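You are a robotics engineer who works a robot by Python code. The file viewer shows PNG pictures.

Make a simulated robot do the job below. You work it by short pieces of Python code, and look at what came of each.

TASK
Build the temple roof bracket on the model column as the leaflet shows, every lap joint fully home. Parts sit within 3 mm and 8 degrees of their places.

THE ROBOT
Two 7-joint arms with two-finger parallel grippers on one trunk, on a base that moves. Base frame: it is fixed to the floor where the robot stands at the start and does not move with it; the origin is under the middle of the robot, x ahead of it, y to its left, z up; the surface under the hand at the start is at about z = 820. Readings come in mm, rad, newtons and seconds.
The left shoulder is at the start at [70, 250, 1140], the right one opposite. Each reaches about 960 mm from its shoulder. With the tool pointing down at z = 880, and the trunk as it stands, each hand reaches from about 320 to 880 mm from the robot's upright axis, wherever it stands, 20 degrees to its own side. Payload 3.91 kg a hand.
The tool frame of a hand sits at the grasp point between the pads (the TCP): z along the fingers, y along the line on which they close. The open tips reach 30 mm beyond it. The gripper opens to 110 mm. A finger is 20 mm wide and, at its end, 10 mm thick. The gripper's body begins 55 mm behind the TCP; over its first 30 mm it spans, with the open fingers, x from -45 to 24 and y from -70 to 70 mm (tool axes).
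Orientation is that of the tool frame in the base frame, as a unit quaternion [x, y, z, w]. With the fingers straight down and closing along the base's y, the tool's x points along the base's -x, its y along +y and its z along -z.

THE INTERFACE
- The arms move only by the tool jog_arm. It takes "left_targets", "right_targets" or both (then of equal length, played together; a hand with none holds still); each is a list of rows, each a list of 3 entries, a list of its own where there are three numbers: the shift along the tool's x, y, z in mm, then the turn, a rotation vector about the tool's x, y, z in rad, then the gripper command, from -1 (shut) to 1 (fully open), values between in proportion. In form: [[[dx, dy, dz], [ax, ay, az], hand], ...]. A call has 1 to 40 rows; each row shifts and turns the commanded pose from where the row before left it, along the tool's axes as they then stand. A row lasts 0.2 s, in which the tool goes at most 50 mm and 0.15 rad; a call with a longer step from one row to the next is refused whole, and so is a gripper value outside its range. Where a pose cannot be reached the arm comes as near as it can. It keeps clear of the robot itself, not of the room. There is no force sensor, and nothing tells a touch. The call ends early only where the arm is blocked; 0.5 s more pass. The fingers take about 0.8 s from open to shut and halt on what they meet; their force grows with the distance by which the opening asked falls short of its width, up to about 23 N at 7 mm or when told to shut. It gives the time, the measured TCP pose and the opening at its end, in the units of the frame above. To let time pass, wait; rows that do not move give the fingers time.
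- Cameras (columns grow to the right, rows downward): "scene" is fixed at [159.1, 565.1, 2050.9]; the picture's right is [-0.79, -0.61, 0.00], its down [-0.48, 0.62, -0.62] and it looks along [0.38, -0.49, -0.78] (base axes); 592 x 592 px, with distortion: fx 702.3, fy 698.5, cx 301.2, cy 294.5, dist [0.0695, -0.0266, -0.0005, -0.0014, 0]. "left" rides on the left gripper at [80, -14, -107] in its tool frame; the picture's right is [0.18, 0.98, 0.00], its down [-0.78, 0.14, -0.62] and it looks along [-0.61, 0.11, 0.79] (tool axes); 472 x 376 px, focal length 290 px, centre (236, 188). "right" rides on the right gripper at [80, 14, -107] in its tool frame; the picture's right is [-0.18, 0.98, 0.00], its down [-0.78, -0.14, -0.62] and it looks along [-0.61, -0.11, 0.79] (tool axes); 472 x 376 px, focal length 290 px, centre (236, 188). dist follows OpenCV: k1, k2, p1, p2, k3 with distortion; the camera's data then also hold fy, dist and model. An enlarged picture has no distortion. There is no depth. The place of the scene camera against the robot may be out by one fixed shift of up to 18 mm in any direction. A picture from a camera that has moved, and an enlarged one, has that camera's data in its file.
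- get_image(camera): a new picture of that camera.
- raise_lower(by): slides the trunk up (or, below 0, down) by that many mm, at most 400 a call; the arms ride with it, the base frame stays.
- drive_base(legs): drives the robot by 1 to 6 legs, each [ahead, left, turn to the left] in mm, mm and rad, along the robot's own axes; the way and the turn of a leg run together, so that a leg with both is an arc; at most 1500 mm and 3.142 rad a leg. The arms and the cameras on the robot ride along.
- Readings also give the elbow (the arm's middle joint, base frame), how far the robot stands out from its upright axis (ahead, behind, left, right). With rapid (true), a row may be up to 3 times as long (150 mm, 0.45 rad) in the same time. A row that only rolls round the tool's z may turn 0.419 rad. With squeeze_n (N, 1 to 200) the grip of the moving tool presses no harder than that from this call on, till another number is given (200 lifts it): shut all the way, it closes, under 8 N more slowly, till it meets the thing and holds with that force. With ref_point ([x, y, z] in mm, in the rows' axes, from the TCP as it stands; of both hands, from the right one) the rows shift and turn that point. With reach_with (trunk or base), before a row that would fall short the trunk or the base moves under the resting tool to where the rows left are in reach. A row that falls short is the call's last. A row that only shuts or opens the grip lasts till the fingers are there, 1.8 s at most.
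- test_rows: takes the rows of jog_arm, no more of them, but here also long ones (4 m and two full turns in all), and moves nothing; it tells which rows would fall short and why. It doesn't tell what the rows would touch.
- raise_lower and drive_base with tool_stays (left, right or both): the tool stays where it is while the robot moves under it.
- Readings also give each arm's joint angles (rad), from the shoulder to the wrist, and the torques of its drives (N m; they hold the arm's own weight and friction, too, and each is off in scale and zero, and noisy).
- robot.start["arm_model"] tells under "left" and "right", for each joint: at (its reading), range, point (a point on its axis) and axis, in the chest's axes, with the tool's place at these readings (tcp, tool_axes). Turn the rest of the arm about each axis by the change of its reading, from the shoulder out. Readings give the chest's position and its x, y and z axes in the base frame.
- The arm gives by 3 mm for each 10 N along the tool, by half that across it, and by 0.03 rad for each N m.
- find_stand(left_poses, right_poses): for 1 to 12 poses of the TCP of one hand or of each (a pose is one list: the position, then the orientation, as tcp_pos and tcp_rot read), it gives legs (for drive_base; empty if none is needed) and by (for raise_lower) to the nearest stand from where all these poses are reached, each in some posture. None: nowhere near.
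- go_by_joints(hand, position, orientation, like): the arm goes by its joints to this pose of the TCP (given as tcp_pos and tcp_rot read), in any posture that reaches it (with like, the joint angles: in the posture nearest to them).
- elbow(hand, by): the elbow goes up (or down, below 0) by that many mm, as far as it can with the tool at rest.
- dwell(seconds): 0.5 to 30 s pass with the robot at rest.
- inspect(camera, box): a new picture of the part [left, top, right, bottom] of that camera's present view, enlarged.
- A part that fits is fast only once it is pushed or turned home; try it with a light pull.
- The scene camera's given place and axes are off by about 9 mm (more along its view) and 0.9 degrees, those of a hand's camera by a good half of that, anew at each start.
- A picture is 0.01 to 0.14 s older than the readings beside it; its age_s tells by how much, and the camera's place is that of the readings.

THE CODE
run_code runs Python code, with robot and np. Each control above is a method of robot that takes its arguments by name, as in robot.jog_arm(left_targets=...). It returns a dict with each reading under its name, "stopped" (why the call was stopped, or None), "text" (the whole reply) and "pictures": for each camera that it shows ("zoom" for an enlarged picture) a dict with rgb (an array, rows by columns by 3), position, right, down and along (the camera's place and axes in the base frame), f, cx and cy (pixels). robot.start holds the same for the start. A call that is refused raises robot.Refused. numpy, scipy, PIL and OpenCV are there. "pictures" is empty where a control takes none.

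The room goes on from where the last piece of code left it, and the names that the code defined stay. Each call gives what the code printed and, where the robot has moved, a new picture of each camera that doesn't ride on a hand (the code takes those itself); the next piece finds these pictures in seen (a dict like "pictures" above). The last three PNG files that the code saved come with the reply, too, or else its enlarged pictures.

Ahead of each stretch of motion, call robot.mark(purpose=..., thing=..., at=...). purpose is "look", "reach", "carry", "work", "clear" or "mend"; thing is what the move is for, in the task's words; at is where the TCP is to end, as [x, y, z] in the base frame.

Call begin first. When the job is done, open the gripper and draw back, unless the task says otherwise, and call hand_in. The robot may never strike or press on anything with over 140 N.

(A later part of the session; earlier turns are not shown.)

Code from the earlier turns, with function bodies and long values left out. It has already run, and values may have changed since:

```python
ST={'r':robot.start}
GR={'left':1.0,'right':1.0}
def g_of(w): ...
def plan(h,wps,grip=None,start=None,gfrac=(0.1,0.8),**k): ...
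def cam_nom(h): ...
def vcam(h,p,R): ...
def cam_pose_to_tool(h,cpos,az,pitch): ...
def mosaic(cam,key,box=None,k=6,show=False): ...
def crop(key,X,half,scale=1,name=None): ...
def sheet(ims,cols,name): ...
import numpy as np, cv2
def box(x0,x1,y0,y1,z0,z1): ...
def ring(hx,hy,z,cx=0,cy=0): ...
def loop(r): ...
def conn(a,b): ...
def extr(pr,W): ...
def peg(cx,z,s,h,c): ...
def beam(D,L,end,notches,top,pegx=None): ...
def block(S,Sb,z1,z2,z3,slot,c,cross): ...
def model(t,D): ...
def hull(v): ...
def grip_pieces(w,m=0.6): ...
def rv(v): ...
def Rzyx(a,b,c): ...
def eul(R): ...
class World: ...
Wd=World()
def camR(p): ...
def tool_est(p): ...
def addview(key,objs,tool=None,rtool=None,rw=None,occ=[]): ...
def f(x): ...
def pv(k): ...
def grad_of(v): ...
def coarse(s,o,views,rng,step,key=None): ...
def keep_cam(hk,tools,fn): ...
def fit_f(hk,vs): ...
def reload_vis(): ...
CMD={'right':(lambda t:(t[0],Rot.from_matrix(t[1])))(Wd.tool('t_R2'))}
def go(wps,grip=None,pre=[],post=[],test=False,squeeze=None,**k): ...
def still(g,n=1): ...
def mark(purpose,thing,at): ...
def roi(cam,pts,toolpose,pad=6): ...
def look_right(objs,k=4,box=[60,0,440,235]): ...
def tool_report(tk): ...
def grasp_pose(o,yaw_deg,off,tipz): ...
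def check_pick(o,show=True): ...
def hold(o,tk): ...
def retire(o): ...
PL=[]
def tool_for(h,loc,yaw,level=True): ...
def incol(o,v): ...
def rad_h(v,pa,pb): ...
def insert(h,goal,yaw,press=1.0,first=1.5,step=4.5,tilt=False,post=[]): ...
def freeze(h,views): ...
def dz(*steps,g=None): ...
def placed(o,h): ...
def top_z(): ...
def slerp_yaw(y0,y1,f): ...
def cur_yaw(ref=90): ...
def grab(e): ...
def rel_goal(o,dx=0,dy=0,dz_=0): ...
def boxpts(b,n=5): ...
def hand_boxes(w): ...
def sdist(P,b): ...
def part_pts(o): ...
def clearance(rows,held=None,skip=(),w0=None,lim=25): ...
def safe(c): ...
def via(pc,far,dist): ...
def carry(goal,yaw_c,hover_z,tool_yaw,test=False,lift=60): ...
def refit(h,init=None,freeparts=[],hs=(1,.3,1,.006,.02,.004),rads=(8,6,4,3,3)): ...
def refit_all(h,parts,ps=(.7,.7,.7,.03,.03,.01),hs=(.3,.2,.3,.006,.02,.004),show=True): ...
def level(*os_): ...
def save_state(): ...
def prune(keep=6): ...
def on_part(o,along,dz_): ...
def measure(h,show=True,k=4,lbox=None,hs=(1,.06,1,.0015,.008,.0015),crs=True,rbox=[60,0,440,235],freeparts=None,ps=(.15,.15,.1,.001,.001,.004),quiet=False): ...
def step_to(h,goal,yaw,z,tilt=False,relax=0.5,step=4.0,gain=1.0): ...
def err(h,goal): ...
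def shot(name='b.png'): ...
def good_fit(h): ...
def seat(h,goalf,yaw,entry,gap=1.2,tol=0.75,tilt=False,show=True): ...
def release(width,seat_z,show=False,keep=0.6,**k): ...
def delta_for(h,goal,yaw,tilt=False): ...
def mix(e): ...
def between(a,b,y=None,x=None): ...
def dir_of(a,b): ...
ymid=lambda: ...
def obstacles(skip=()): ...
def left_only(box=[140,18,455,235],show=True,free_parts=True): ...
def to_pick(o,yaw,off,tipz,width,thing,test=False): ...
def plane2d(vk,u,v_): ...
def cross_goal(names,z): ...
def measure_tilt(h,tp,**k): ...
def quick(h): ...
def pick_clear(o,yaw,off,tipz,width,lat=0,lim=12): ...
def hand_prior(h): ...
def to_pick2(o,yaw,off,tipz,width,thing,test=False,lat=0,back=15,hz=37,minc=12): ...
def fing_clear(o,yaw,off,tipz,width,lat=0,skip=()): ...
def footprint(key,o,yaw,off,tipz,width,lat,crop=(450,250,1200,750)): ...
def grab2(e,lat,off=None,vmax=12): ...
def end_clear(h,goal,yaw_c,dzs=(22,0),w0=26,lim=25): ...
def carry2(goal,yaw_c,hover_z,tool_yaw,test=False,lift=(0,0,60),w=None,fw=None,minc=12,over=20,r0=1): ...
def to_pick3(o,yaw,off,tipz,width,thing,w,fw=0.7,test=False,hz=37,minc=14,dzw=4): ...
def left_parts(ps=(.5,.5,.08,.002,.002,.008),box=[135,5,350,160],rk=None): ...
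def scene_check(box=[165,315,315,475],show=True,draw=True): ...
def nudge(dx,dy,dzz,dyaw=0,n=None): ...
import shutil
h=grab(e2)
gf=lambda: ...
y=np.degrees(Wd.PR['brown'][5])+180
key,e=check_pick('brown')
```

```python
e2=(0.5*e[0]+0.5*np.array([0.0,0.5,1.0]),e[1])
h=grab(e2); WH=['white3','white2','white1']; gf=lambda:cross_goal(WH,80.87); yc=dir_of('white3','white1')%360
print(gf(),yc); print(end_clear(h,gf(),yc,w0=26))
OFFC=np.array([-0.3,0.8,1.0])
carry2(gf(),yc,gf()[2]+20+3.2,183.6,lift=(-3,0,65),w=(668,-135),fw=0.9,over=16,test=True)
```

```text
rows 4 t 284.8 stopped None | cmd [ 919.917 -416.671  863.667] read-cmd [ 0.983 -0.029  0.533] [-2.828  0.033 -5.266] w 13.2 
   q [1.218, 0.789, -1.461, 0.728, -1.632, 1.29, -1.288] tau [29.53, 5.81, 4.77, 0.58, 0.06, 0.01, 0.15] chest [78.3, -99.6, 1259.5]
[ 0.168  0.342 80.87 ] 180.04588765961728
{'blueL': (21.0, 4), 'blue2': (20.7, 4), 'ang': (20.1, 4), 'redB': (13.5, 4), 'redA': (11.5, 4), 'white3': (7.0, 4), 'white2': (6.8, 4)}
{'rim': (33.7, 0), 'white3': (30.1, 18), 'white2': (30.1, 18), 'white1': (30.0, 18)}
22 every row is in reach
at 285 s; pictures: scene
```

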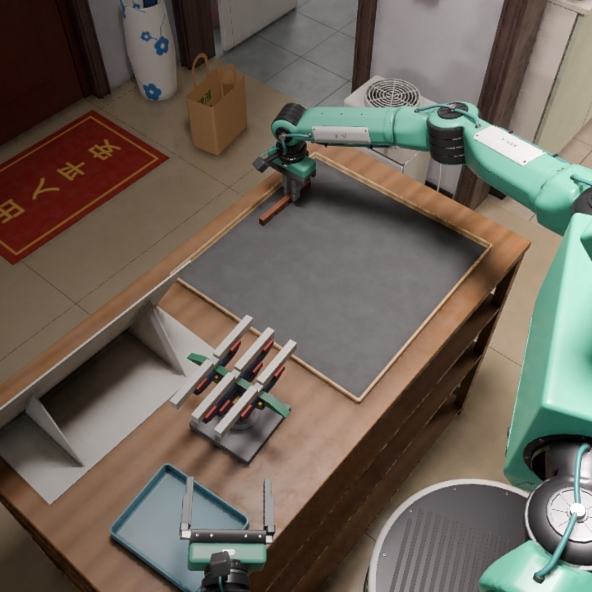

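```python
carry2(gf(),yc,gf()[2]+20+3.2,183.6,lift=(-3,0,65),w=(668,-135),fw=0.9,over=16); LBOX=[120,0,365,160]; measure(h); print(err(h,gf()),dir_of('white3','white1')%360)
```

```text
{'rim': (33.7, 0), 'white3': (30.1, 18), 'white2': (30.1, 18), 'white1': (30.0, 18)}
22 every row is in reach
rows 22 t 290.4 stopped None | cmd [ 649.097  117.269 1041.94 ] read-cmd [0.503 1.131 1.16 ] [-4.123  3.87  -5.319] w 13.2 
   q [1.494, 0.204, -1.524, 1.422, -1.651, 1.593, -1.665] tau [30.58, 0.74, 8.17, 0.9, 0.13, 0.16, 0.13] chest [76.1, -97.6, 1258.6]
coarse hand [-0.2  0.   0. ] 0.65
R128 coarse 0.64 [ 0.25 -0.5   1.5 ] 0.6
 R col 29/41 0.62 plate 8/13 0.54 big 87/119 0.23 blue1 23/30 0.24 garm 26/32 0.20 yel1 10/29 0.18 yel2 6/10 1.10 redE 49/85 0.85 redF 66/88 0.86 blueL 69/74 0.45 blue2 47/57 0.46 ang 38/45 0.38 redB 77/85 0.37 redC 104/105 0.44 redA 80/92 0.52 redD 37/50 0.42 redG 104/117 0.52 redH 16/16 0.12 white3 140/152 0.79 white2 198/201 0.32 white1 30/35 0.31 brown_h 89/105 0.30
 L col 15/18 0.37 plate 25/25 0.47 big 123/134 0.41 blue1 54/62 0.71 garm 35/52 0.69 yel2 50/58 0.29 redE 5/5 1.06 redF 88/90 0.22 blueL 53/58 0.62 blue2 2/3 1.05 blue3 90/121 0.81 ang 81/93 0.47 redD 77/88 0.38 redG 78/92 0.33 redH 104/117 0.43 white3 112/129 0.47 white2 136/171 0.57 white1 168/212 0.54 brown_h 261/308 0.34
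 true-cmd [0.624 0.926 1.976]
 in hand [ 23.836  -0.075 -38.367] [-0.161 -0.118  0.153] 
 HELD IN COLUMN FRAME [  1.141   0.565 105.254   0.005  -0.3   179.739]
[ -0.968  -0.231 -24.384] 179.97777433062458
at 290 s; pictures: scene, a.png, b.png
```

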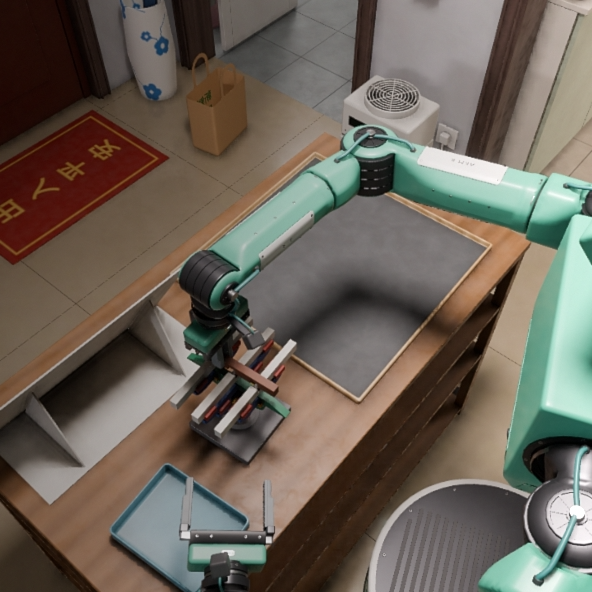

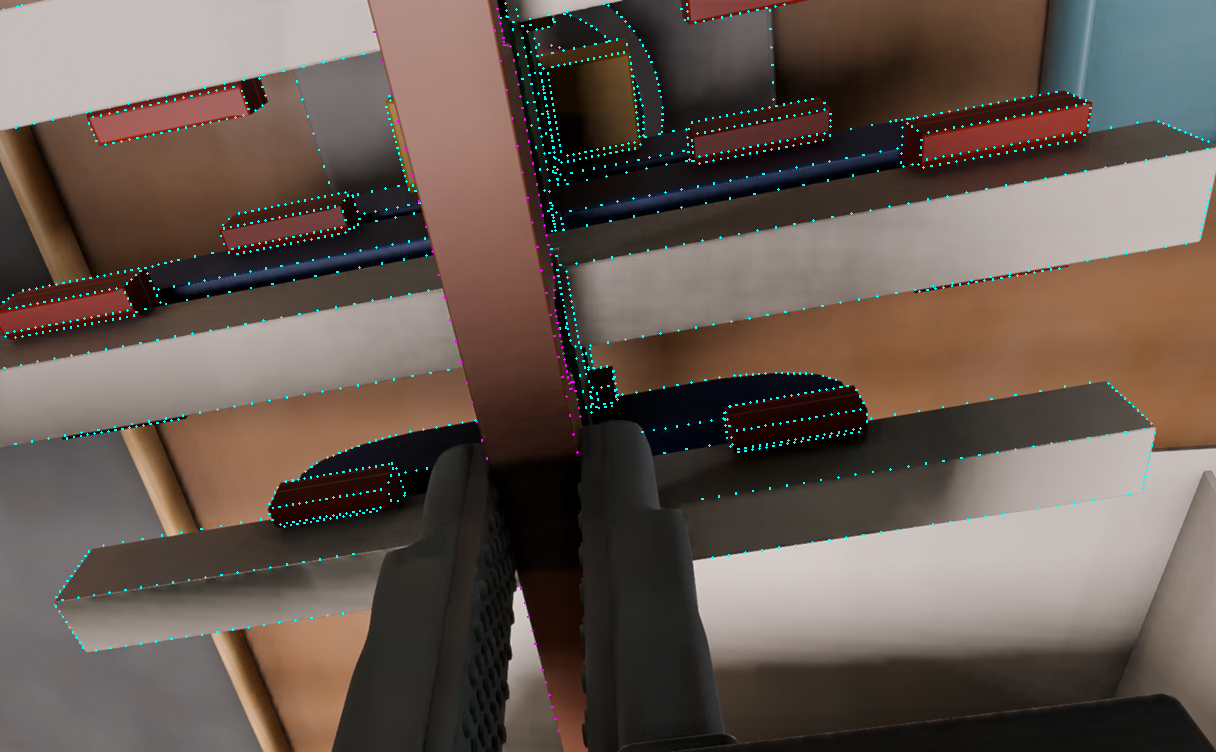

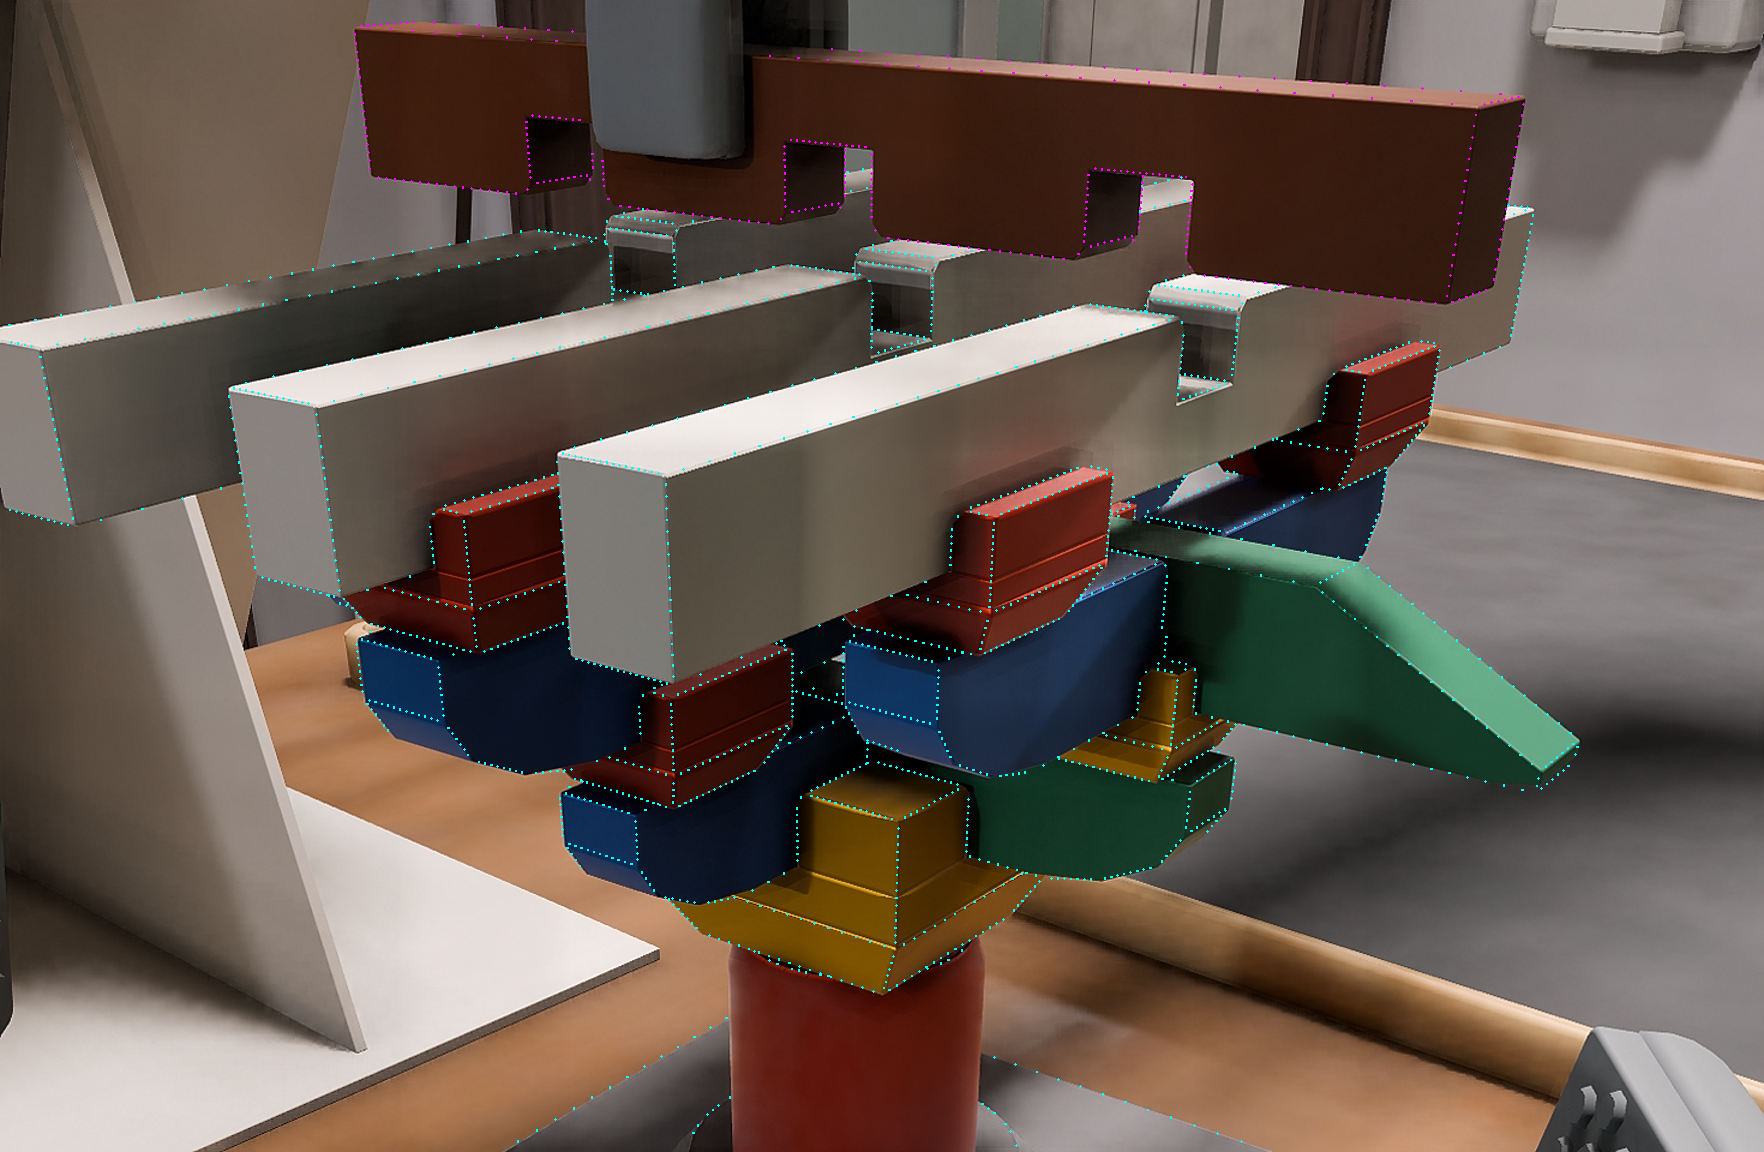

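```python
nudge(-0.55,0.15,-13.0,dyaw=0.2); quick(h); print([Wd.PR[o][:3] for o in WH])
```

```text
rows 5 t 291.8 stopped None | cmd [ 648.533  117.467 1028.94 ] read-cmd [ 1.567  0.433 -1.54 ] [-6.133  3.799 -2.752] w 13.2 
   q [1.475, 0.206, -1.536, 1.421, -1.667, 1.574, -1.676] tau [30.83, 0.4, 7.91, 1.37, 0.03, 0.07, 0.19] chest [76.1, -97.5, 1258.6]
R129 coarse 0.64 [ 0. -1.  2.] 0.57
 true-cmd [ 1.412 -0.095  0.963]
 in hand [ 23.812  -0.047 -38.609] [-0.15  -0.266  0.119] 
 HELD IN COLUMN FRAME [   1.369   -0.582   90.981    0.123   -0.401 -179.786]
   redG [ 0.137 81.488 70.84  -0.002  0.009 89.577] moved [-0.201  0.045 -0.017]
   white2 [ 0.301  0.088 80.771 -0.049  0.014 89.934] moved [ 0.028 -0.341  0.025]
   white1 [-47.996  -0.08   80.957  -0.012  -0.036  89.76 ] moved [-0.069 -0.359  0.064]
err [ -1.217   0.586 -10.111] True
[array([48.155,  0.048, 80.75 ]), array([ 0.301,  0.088, 80.771]), array([-47.996,  -0.08 ,  80.957])]
at 292 s; pictures: scene, b.png
```

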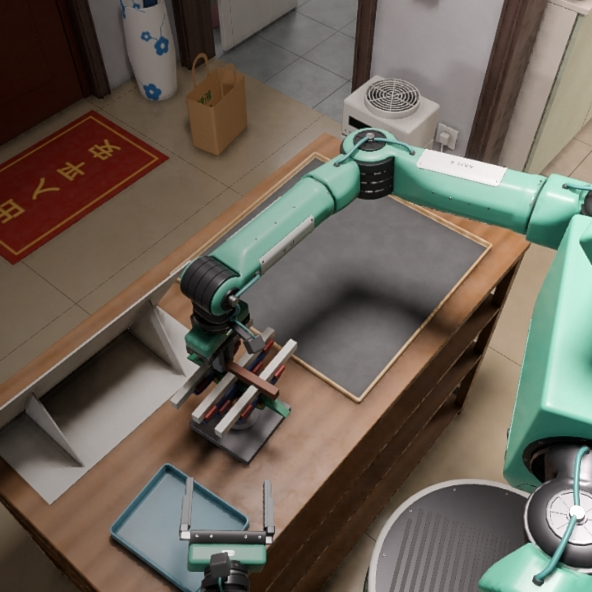

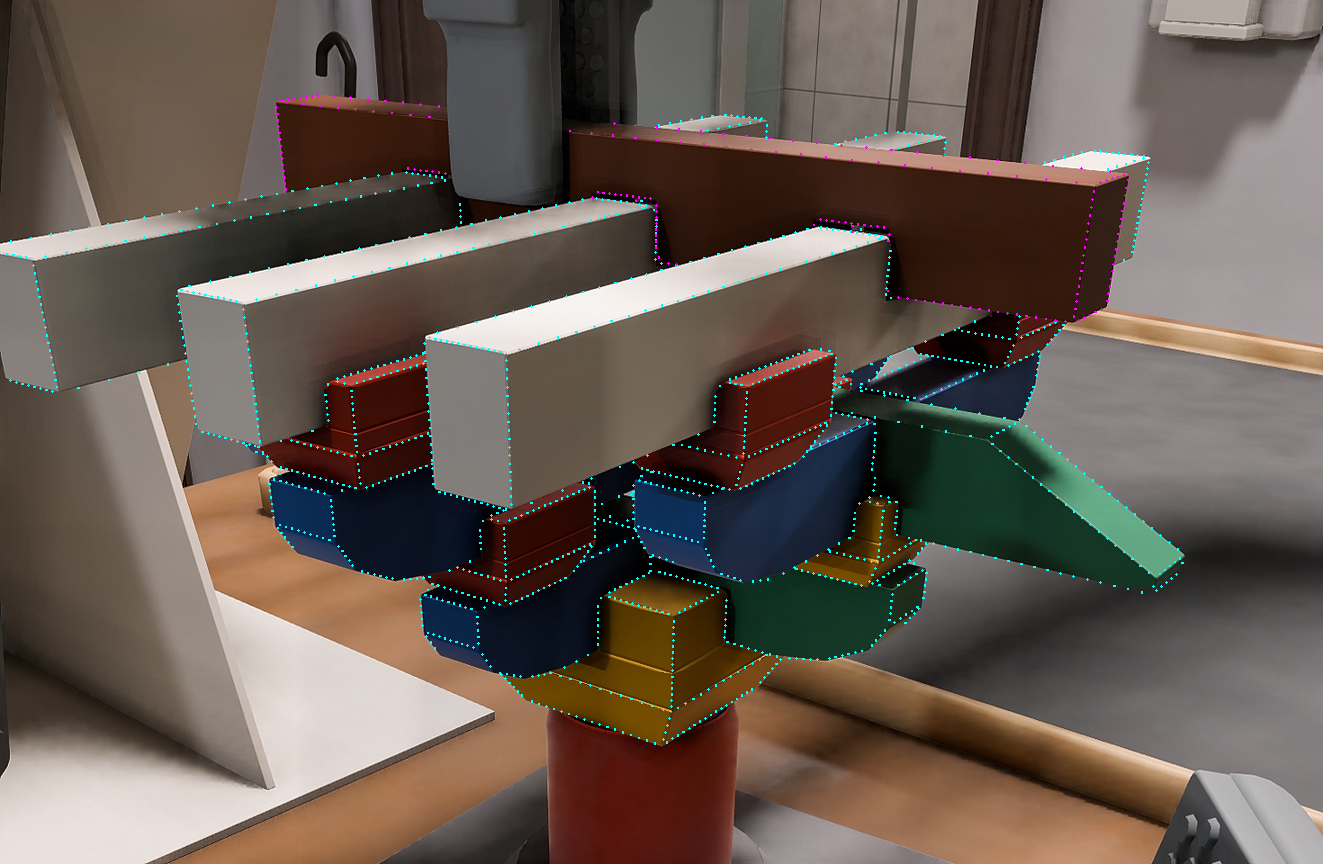

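```python
def quick2(h):
    measure(h,crs=False,show=False,quiet=True,ps=(.3,.3,.1,.002,.001,.005)); print('err',err(h,gf()),good_fit(h),[np.round(incol(o,None),2) for o in WH]); Wd.draw(ST['lk'],'b.png',scale=0.9,objs=PL+[h])
nudge(-0.85,0.25,-0.6,n=1); quick2(h)
```

```text
rows 1 t 292.3 stopped None | cmd [ 647.669  117.664 1028.34 ] read-cmd [ 1.831  0.336 -0.24 ] [-6.133  3.799 -2.752] w 13.2 
   q [1.475, 0.206, -1.536, 1.422, -1.667, 1.574, -1.674] tau [30.84, -0.43, 7.91, 1.3, 0.0, 0.11, 0.18] chest [76.1, -97.5, 1258.6]
R130 coarse 0.63 [ 1.  -1.5  1. ] 0.6
 true-cmd [ 1.874 -0.162  0.871]
 in hand [ 23.951  -0.045 -38.559] [-0.148 -0.203  0.103] 
 HELD IN COLUMN FRAME [   0.795   -0.472   90.365    0.197   -0.4   -179.821]
   white2 [ 0.459 -0.269 80.707 -0.19   0.042 89.94 ] moved [ 0.158 -0.356 -0.064]
   white1 [-47.911  -0.392  80.934  -0.058  -0.024  89.711] moved [ 0.085 -0.311 -0.023]
err [-0.521  0.285 -9.495] True [array([48.21,  0.02, 80.74, -0.11, -0.04, 90.35]), array([ 0.46, -0.27, 80.71, -0.19,  0.04, 89.94]), array([-47.91,  -0.39,  80.93,  -0.06,  -0.02,  89.71])]
at 292 s; pictures: scene, b.png
```

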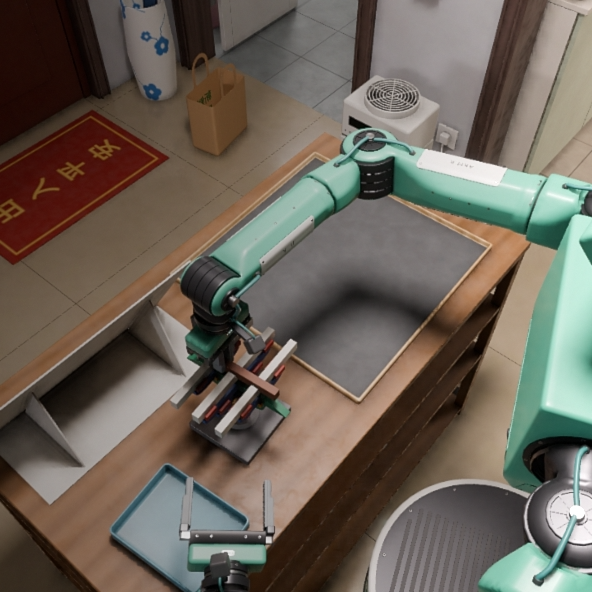

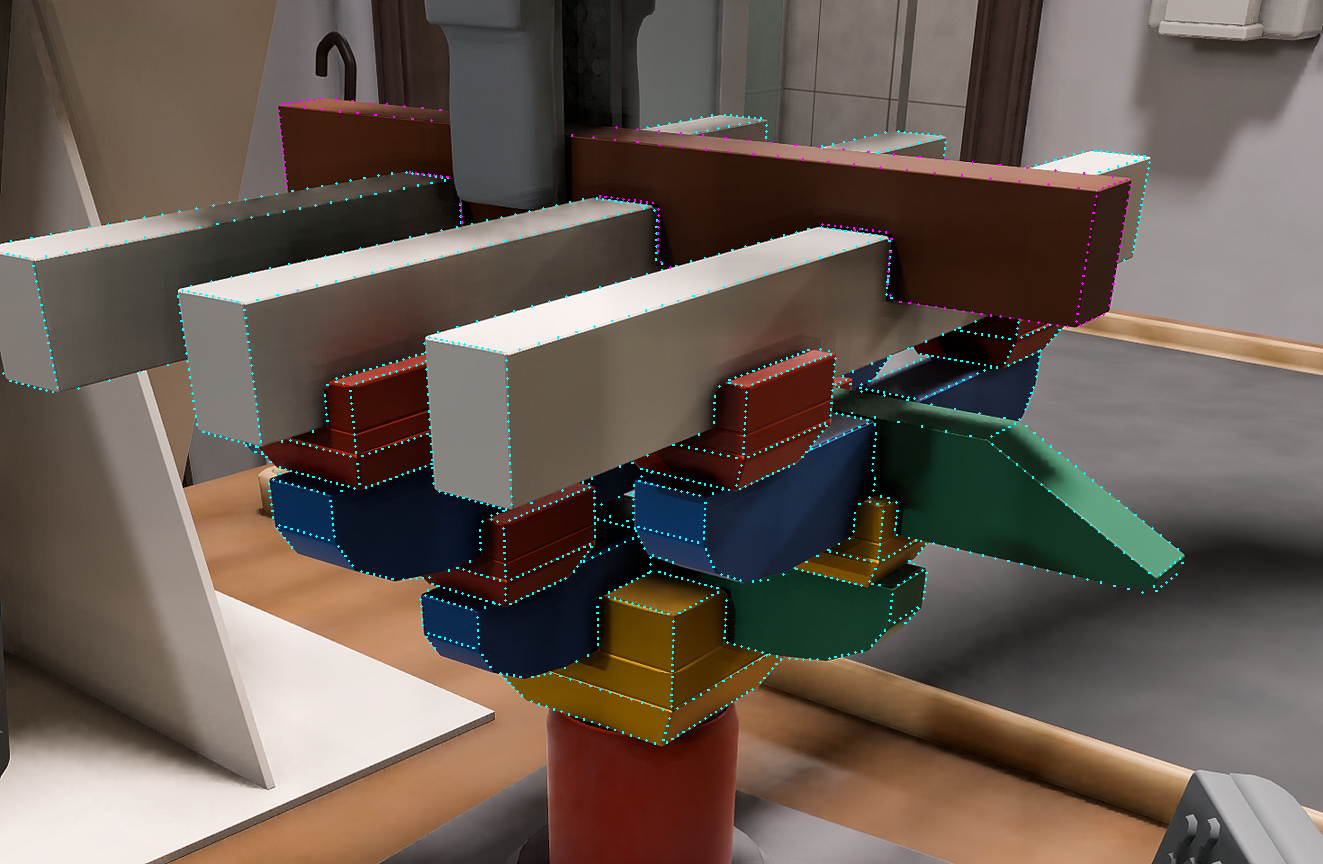

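```python
nudge(-0.3,0.35,-4.2); quick2(h)
```

```text
rows 2 t 293.0 stopped None | cmd [ 647.348  117.994 1024.14 ] read-cmd [ 2.352 -0.394 -0.94 ] [-6.133  3.799 -2.752] w 13.2 
   q [1.47, 0.206, -1.539, 1.422, -1.67, 1.569, -1.674] tau [31.14, -0.39, 8.58, 1.5, 0.03, -0.01, 0.23] chest [76.2, -97.4, 1258.6]
R131 coarse 0.63 [-0.5  -0.25  2.  ] 0.62
 true-cmd [1.463 0.015 1.403]
 in hand [ 23.988  -0.026 -38.628] [-0.197 -0.193  0.118] 
 HELD IN COLUMN FRAME [   0.028    0.102   86.647    0.054   -0.435 -179.753]
err [ 0.285 -0.243 -5.777] True [array([48.27,  0.02, 80.69, -0.12,  0.02, 90.41]), array([ 0.51, -0.09, 80.65, -0.21,  0.03, 89.95]), array([-47.88,  -0.3 ,  80.92,  -0.04,   0.01,  89.76])]
at 293 s; pictures: scene, b.png
```

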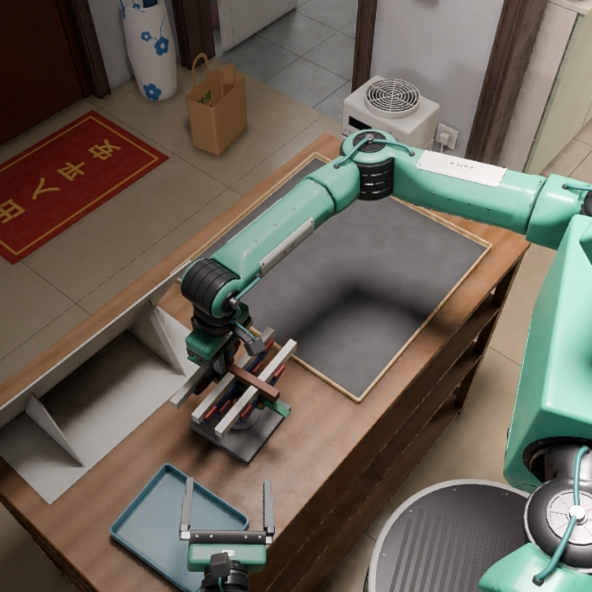

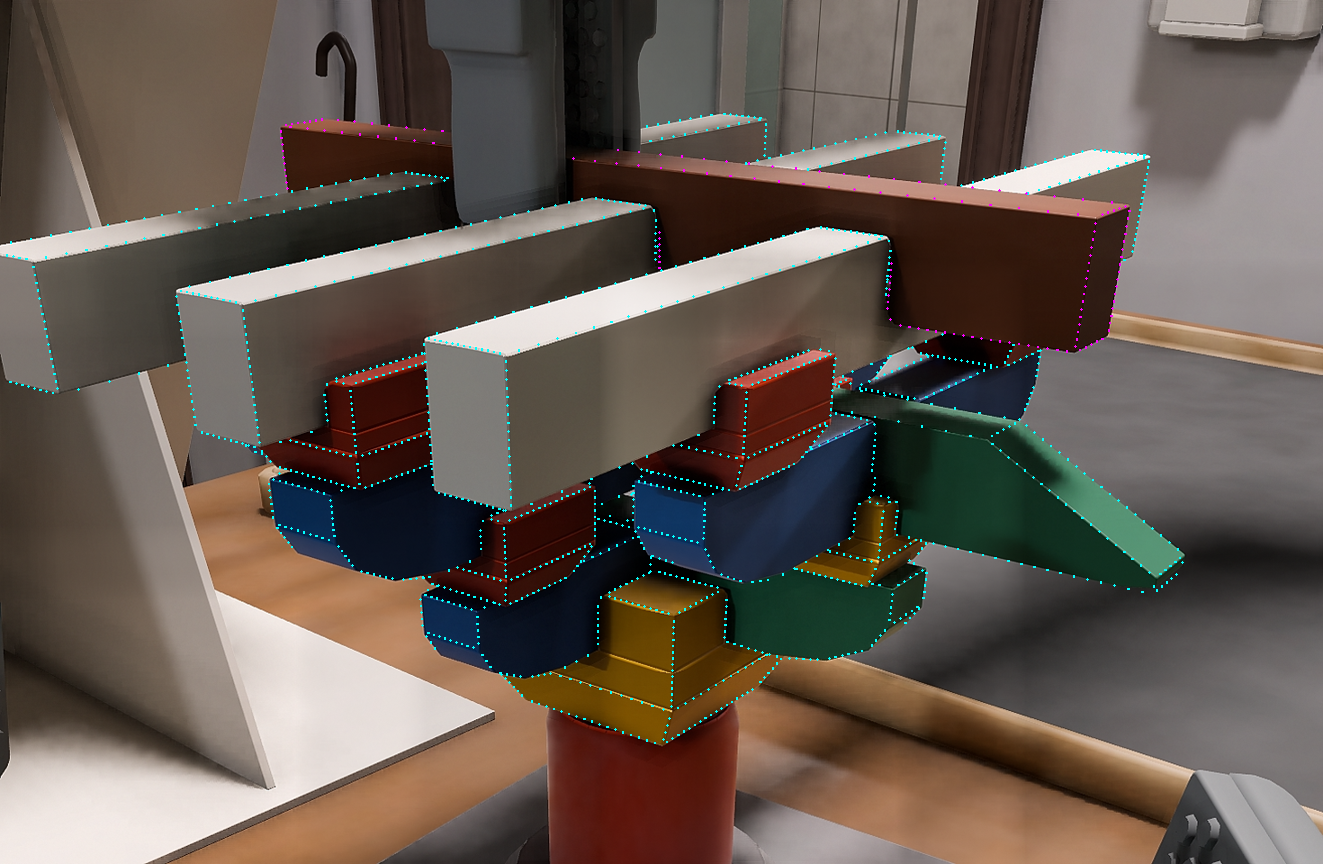

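```python
mark('work','brown beam',CMD['right'][0]-[0,0,5.3]); nudge(0.15,0.05,-5.2); quick2(h)
```

```text
rows 3 t 293.8 stopped None | cmd [ 647.495  118.054 1018.94 ] read-cmd [1.505 0.146 0.96 ] [-6.133  3.799 -2.752] w 13.2 
   q [1.464, 0.202, -1.543, 1.415, -1.674, 1.564, -1.677] tau [30.97, -0.13, 7.93, 1.25, 0.03, -0.13, 0.09] chest [76.1, -97.5, 1258.6]
R132 coarse 0.63 [ 0.25 -0.75  1.5 ] 0.61
 true-cmd [1.55  0.08  2.283]
 in hand [ 23.919  -0.008 -38.668] [-0.175 -0.212  0.139] 
 HELD IN COLUMN FRAME [   0.341    0.208   82.284    0.064   -0.45  -179.748]
err [ 0.067 -0.263 -1.414] True [array([48.46,  0.09, 80.63, -0.13,  0.1 , 90.34]), array([ 0.49, -0.02, 80.63, -0.21, -0.02, 89.99]), array([-47.67,  -0.2 ,  80.89,  -0.06,   0.11,  89.81])]
at 294 s; pictures: scene, b.png
```

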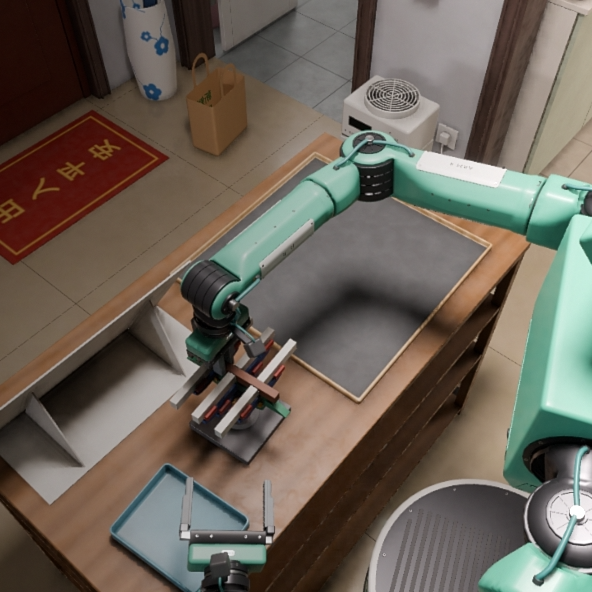

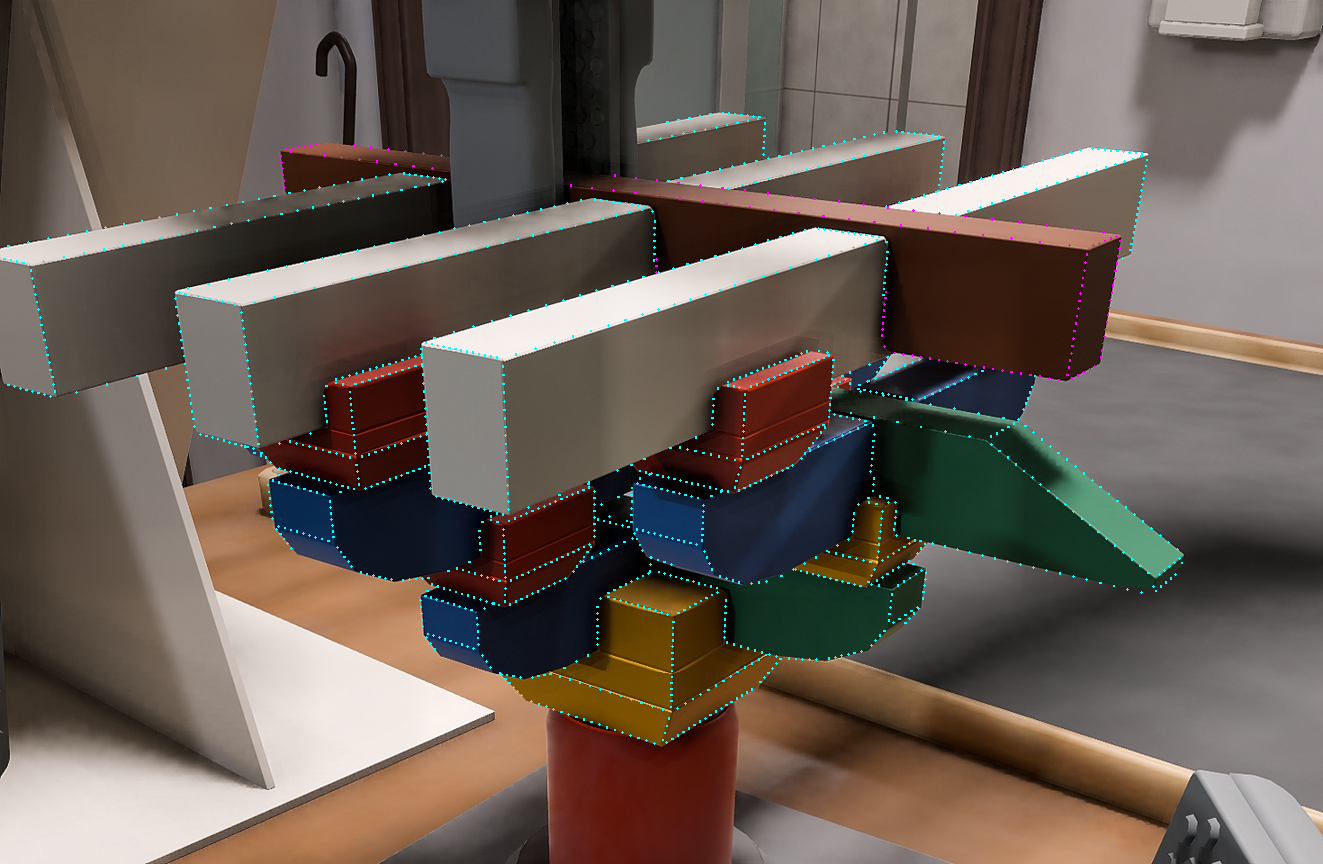

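```python
o,hh,thing=ST['held']; placed(o,h); Wd.PR[o][2]=80.8
mark('work',thing,CMD['right'][0]-[0,0,1.2])
go([],pre=dz(-1.2)+still(GR['right']))
mark('clear',thing,CMD['right'][0]+[0,0,60])
go([],pre=still(g_of(26)))
measure(None,ps=(.3,.3,.3,.003,.003,.008),show=False,quiet=True); shot()
```

```text
rows 2 t 294.3 stopped None | cmd [ 647.495  118.054 1017.74 ] read-cmd [2.005 0.646 0.16 ] [-4.067  1.866 -2.752] w 13.2 
   q [1.463, 0.204, -1.545, 1.419, -1.677, 1.562, -1.676] tau [31.24, 0.52, 7.4, 1.61, 0.12, 0.12, 0.12] chest [76.1, -97.5, 1258.6]
rows 1 t 295.1 stopped None | cmd [ 647.495  118.054 1017.74 ] read-cmd [ 1.105  1.146 -0.34 ] [-8.066  1.733 -2.752] w 25.8 
   q [1.463, 0.204, -1.545, 1.417, -1.677, 1.562, -1.676] tau [30.81, -0.64, 7.94, 0.75, 0.1, 0.04, 0.12] chest [76.1, -97.5, 1258.6]
R133 coarse 0.64 [ 0.   -0.75  1.  ] 0.62
 true-cmd [ 0.786 -0.074  0.573]
   big [ 0.171 -0.158  0.161  0.09  -0.006 89.641] moved [-0.015  0.112  0.114]
   blue1 [ 0.405 -0.383 20.792 -0.039  0.016 89.814] moved [ 0.072 -0.1   -0.009]
   garm [  -0.175   -0.223   21.208    0.001    0.012 -179.792] moved [0.044 0.105 0.037]
   yel1 [  47.768   -0.332   41.112    0.001   -0.006 -179.764] moved [0.021 0.022 0.011]
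   yel2 [ -48.104   -0.642   41.204    0.005   -0.004 -179.378] moved [0.008 0.08  0.076]
   redE [  0.269 -48.07   40.733  -0.023  -0.006  90.012] moved [ 0.157  0.075 -0.131]
   redF [-0.029 47.732 41.183  0.036  0.013 89.559] moved [-0.003  0.102  0.111]
   blueL [-0.063 -0.547 50.761  0.094 -0.032 89.962] moved [-0.022  0.141  0.126]
   blue2 [47.949 -0.353 50.78  -0.042 -0.001 90.352] moved [-0.016 -0.007  0.021]
   blue3 [-48.375  -0.61   50.959  -0.063  -0.119  89.562] moved [ 0.021 -0.032  0.042]
   ang [  -0.323   -0.483   51.089   -0.16    -0.016 -179.567] moved [0.042 0.021 0.066]
   redB [ 48.432 -48.456  70.743  -0.016  -0.001  90.282] moved [-0.071  0.034 -0.072]
   redC [  0.011 -82.943  70.796  -0.034  -0.017  89.794] moved [ 0.03  -0.062  0.036]
   redA [47.865 47.912 70.887 -0.096  0.003 90.471] moved [ 0.12   0.006 -0.003]
   redD [-48.268 -49.179  71.104  -0.004  -0.005 -90.212] moved [-0.003  0.052 -0.009]
   redG [ 0.061 81.514 70.995 -0.028  0.061 89.715] moved [-0.075  0.111  0.026]
   redH [-47.694  46.646  71.13   -0.026   0.003 -90.329] moved [-0.06  -0.044  0.082]
   white3 [48.427 -0.006 80.516 -0.282 -0.023 90.359] moved [-0.031 -0.095 -0.111]
   white2 [ 0.505  0.167 80.561 -0.347 -0.017 90.021] moved [ 0.016  0.19  -0.068]
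   white1 [-47.673  -0.229  80.726  -0.185  -0.015  89.81 ] moved [-0.    -0.031 -0.164]
   brown [   0.246   -0.057   80.314   -0.096   -0.155 -179.76 ] moved [-0.095 -0.265 -0.486]
at 295 s; pictures: scene, b.png
```

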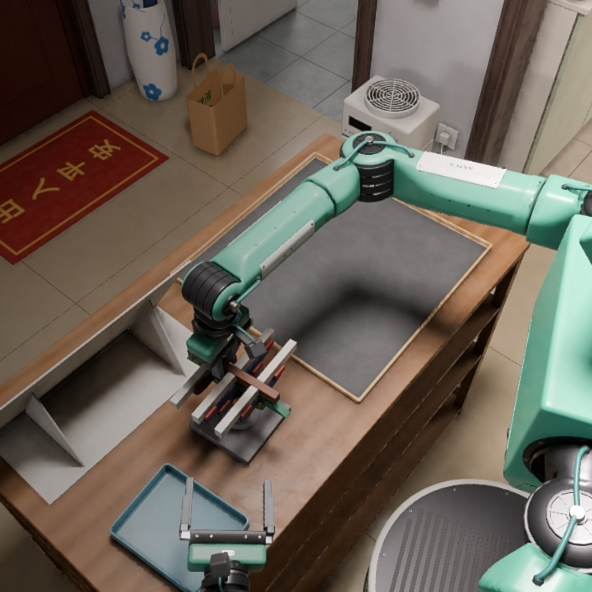

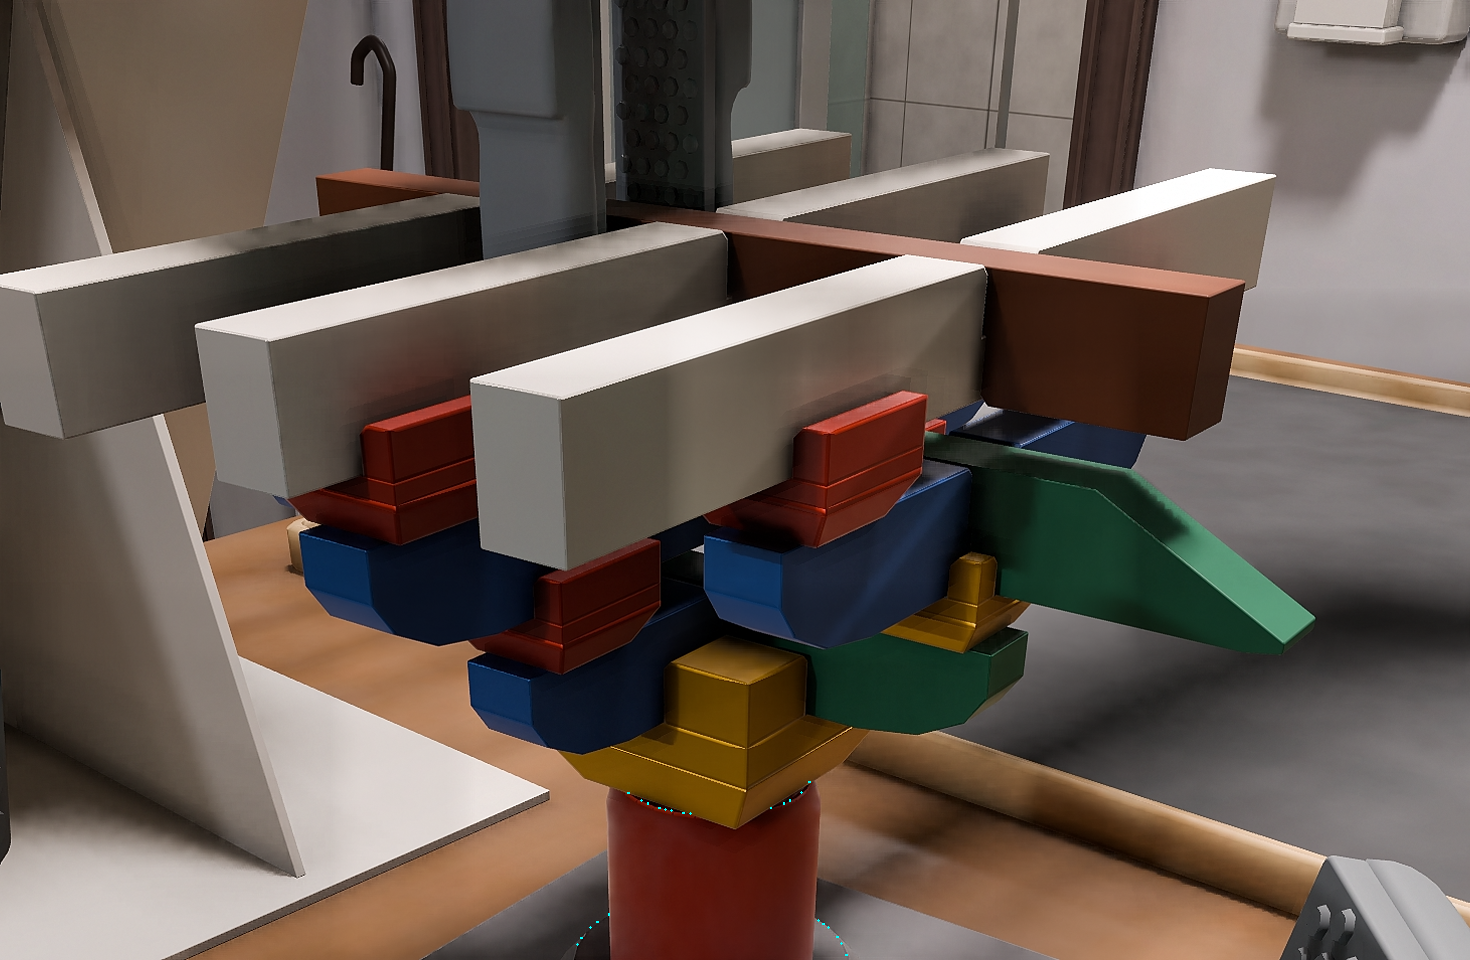

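```python
level(*PL); save_state()
p0,R0_=CMD['right']; end=np.array([625,-110,1095.])
wps=[(p0+[0,0,65],R0_),(end,R0_)]; kw=dict(grip=1.0,gfrac=(0.35,0.95),blend=24)
rows=plan('right',wps,start=CMD['right'],**kw); c=clearance(rows,lim=35); print(c,[round(r[2],2) for r in rows]); t=robot.test_rows(right_targets=rows)['text']; print(t)
assert t.startswith('every row') and all(v[0]>15 or v[1]<=1 for v in c.values())
mark('clear','brown beam',end); go(wps,**kw)
left_parts(ps=(.5,.5,.3,.003,.003,.008),box=[112,0,365,165])
sk=scene_check(box=[160,310,315,475])
```

```text
{'blueL': (28.1, 0), 'blue2': (28.6, 0), 'ang': (27.7, 0), 'redB': (16.8, 0), 'redA': (15.5, 0), 'white3': (8.5, 0), 'white2': (5.3, 0), 'brown': (5.6, 0)} [-0.53, -0.53, -0.53, -0.29, -0.0, 0.28, 0.56, 0.84, 1.0]
every row is in reach
rows 9 t 298.1 stopped None | cmd [ 625. -110. 1095.] read-cmd [0.3 0.2 1.3] [ 1.933  2.067 -0.752] w 109.9 
   q [1.532, 0.784, -1.449, 1.99, -1.559, 1.665, -1.684] tau [24.29, 0.22, 7.97, 0.0, 0.05, 0.1, 0.1] chest [77.4, -99.4, 1258.2]
(array([ 0.5  , -1.   , -1.   , -0.002]), np.float64(0.6519305624921962))
L134 {'col': (28, 30, 0.39), 'plate': (32, 32, 0.59), 'big': (122, 134, 0.37), 'blue1': (57, 62, 0.92), 'garm': (34, 52, 0.89), 'yel2': (49, 59, 0.75), 'redE': (5, 5, 0.96), 'redF': (81, 90, 0.62), 'blueL': (43, 58, 1.03), 'blue2': (1, 2, 1.79), 'blue3': (85, 108, 0.85), 'ang': (76, 93, 0.94), 'redG': (64, 94, 1.01), 'redH': (56, 117, 1.51), 'white3': (156, 178, 0.62), 'white2': (143, 185, 1.07), 'white1': (147, 210, 0.66), 'brown': (136, 152, 0.54)}
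{'col': (28, 30, 0.33), 'plate': (32, 32, 0.96), 'big': (116, 133, 0.42), 'blue1': (50, 62, 0.44), 'garm': (36, 52, 0.77), 'yel2': (50, 58, 0.26), 'redE': (4, 5, 0.74), 'redF': (86, 90, 0.22), 'blueL': (49, 58, 0.72), 'blue2': (1, 2, 1.62), 'blue3': (92, 108, 0.89), 'ang': (80, 93, 0.53), 'redG': (81, 94, 0.3), 'redH': (105, 117, 0.47), 'white3': (170, 178, 0.59), 'white2': (167, 185, 0.63), 'white1': (196, 210, 0.58), 'brown': (150, 153, 0.42)}
big [ 0.009  0.15   0.258  0.076 -0.022 89.68 ]
blue1 [ 0.276 -0.318 20.701 -0.049  0.013 89.658]
garm [  -0.171   -0.263   21.168    0.016    0.024 -179.759]
yel1 [  47.768   -0.332   41.112    0.      -0.    -179.764]
yel2 [ -48.11    -0.628   41.165    0.016    0.012 -179.297]
redE [  0.034 -48.188  40.723  -0.01   -0.004  89.991]
redF [ 0.023 47.737 41.102 -0.023  0.013 89.591]
blueL [ 0.015 -0.554 50.769 -0.029  0.034 89.94 ]
blue2 [47.95  -0.336 50.768  0.001  0.005 90.353]
blue3 [-48.417  -0.657  51.053  -0.083   0.03   89.548]
ang [  -0.215   -0.583   50.996   -0.044   -0.005 -179.385]
redB [ 48.432 -48.456  70.743   0.     -0.     90.282]
redC [  0.011 -82.943  70.796   0.     -0.     89.794]
redA [47.865 47.912 70.887  0.    -0.    90.471]
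redD [-48.268 -49.179  71.104   0.     -0.    -90.212]
redG [ 0.117 81.415 70.898 -0.011  0.018 89.95 ]
redH [-47.585  46.517  70.983   0.029   0.024 -89.966]
white3 [48.648 -0.107 80.539 -0.259  0.038 90.186]
white2 [ 0.655  0.098 80.615 -0.305  0.035 89.972]
white1 [-47.596  -0.387  80.728  -0.256   0.029  89.799]
brown [   0.45    -0.362   80.265    0.073   -0.071 -179.447]
S135 {'col': (37, 48, 0.95), 'plate': (48, 52, 0.75), 'big': (12, 20, 0.6), 'blue1': (20, 33, 0.87), 'garm': (13, 18, 0.74), 'yel1': (11, 15, 0.59), 'yel2': (12, 15, 0.57), 'redE': (39, 48, 1.02), 'redF': (51, 52, 0.48), 'blueL': (54, 61, 0.27), 'blue2': (44, 50, 0.43), 'blue3': (13, 47, 1.74), 'ang': (95, 111, 0.6), 'redB': (39, 48, 0.48), 'redC': (39, 48, 0.68), 'redA': (41, 52, 0.68), 'redD': (48, 58, 0.44), 'redG': (63, 63, 0.39), 'redH': (58, 63, 0.43), 'white3': (112, 154, 0.67), 'white2': (141, 151, 0.37), 'white1': (140, 150, 0.2), 'brown': (97, 130, 0.9)}
scene shift [ 0.038  0.382  0.713 -0.     0.    -0.   ]
S135 {'col': (33, 48, 0.38), 'plate': (50, 52, 0.47), 'big': (16, 20, 0.27), 'blue1': (25, 32, 0.38), 'garm': (15, 18, 0.39), 'yel1': (11, 15, 0.35), 'yel2': (13, 15, 0.5), 'redE': (48, 48, 0.41), 'redF': (52, 52, 0.51), 'blueL': (53, 62, 0.25), 'blue2': (44, 50, 0.39), 'blue3': (37, 44, 0.23), 'ang': (102, 111, 0.35), 'redB': (46, 48, 0.26), 'redC': (57, 58, 0.28), 'redA': (52, 52, 0.29), 'redD': (48, 58, 0.32), 'redG': (63, 63, 0.34), 'redH': (59, 63, 0.41), 'white3': (140, 149, 0.26), 'white2': (140, 151, 0.14), 'white1': (139, 150, 0.19), 'brown': (130, 130, 0.15)}
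redE [  0.018 -48.053  90.085] diff [-0.016  0.135]
redF [-0.187 47.895 89.776] diff [-0.21   0.158]
blueL [-0.212 -0.62  89.966] diff [-0.227 -0.066]
blue2 [47.735 -0.329 90.325] diff [-0.215  0.008]
blue3 [-48.144  -0.798  89.53 ] diff [ 0.273 -0.141]
ang [  -0.378   -0.678 -179.552] diff [-0.163 -0.095]
redB [ 48.083 -48.371  90.494] diff [-0.349  0.085]
redC [ -0.128 -82.42   90.179] diff [-0.14   0.523]
redA [47.388 48.037 90.366] diff [-0.477  0.125]
redD [-48.486 -48.994 -90.112] diff [-0.218  0.184]
redG [-0.19  81.689 90.014] diff [-0.307  0.274]
redH [-47.859  46.798 -90.035] diff [-0.274  0.281]
white3 [48.161 -0.071 90.36 ] diff [-0.487  0.037]
white2 [ 0.274  0.08  90.016] diff [-0.381 -0.018]
white1 [-47.867  -0.29   89.817] diff [-0.271  0.096]
brown [   0.193   -0.158 -179.845] diff [-0.257  0.204]
at 298 s; pictures: scene, b.png, a.png
```

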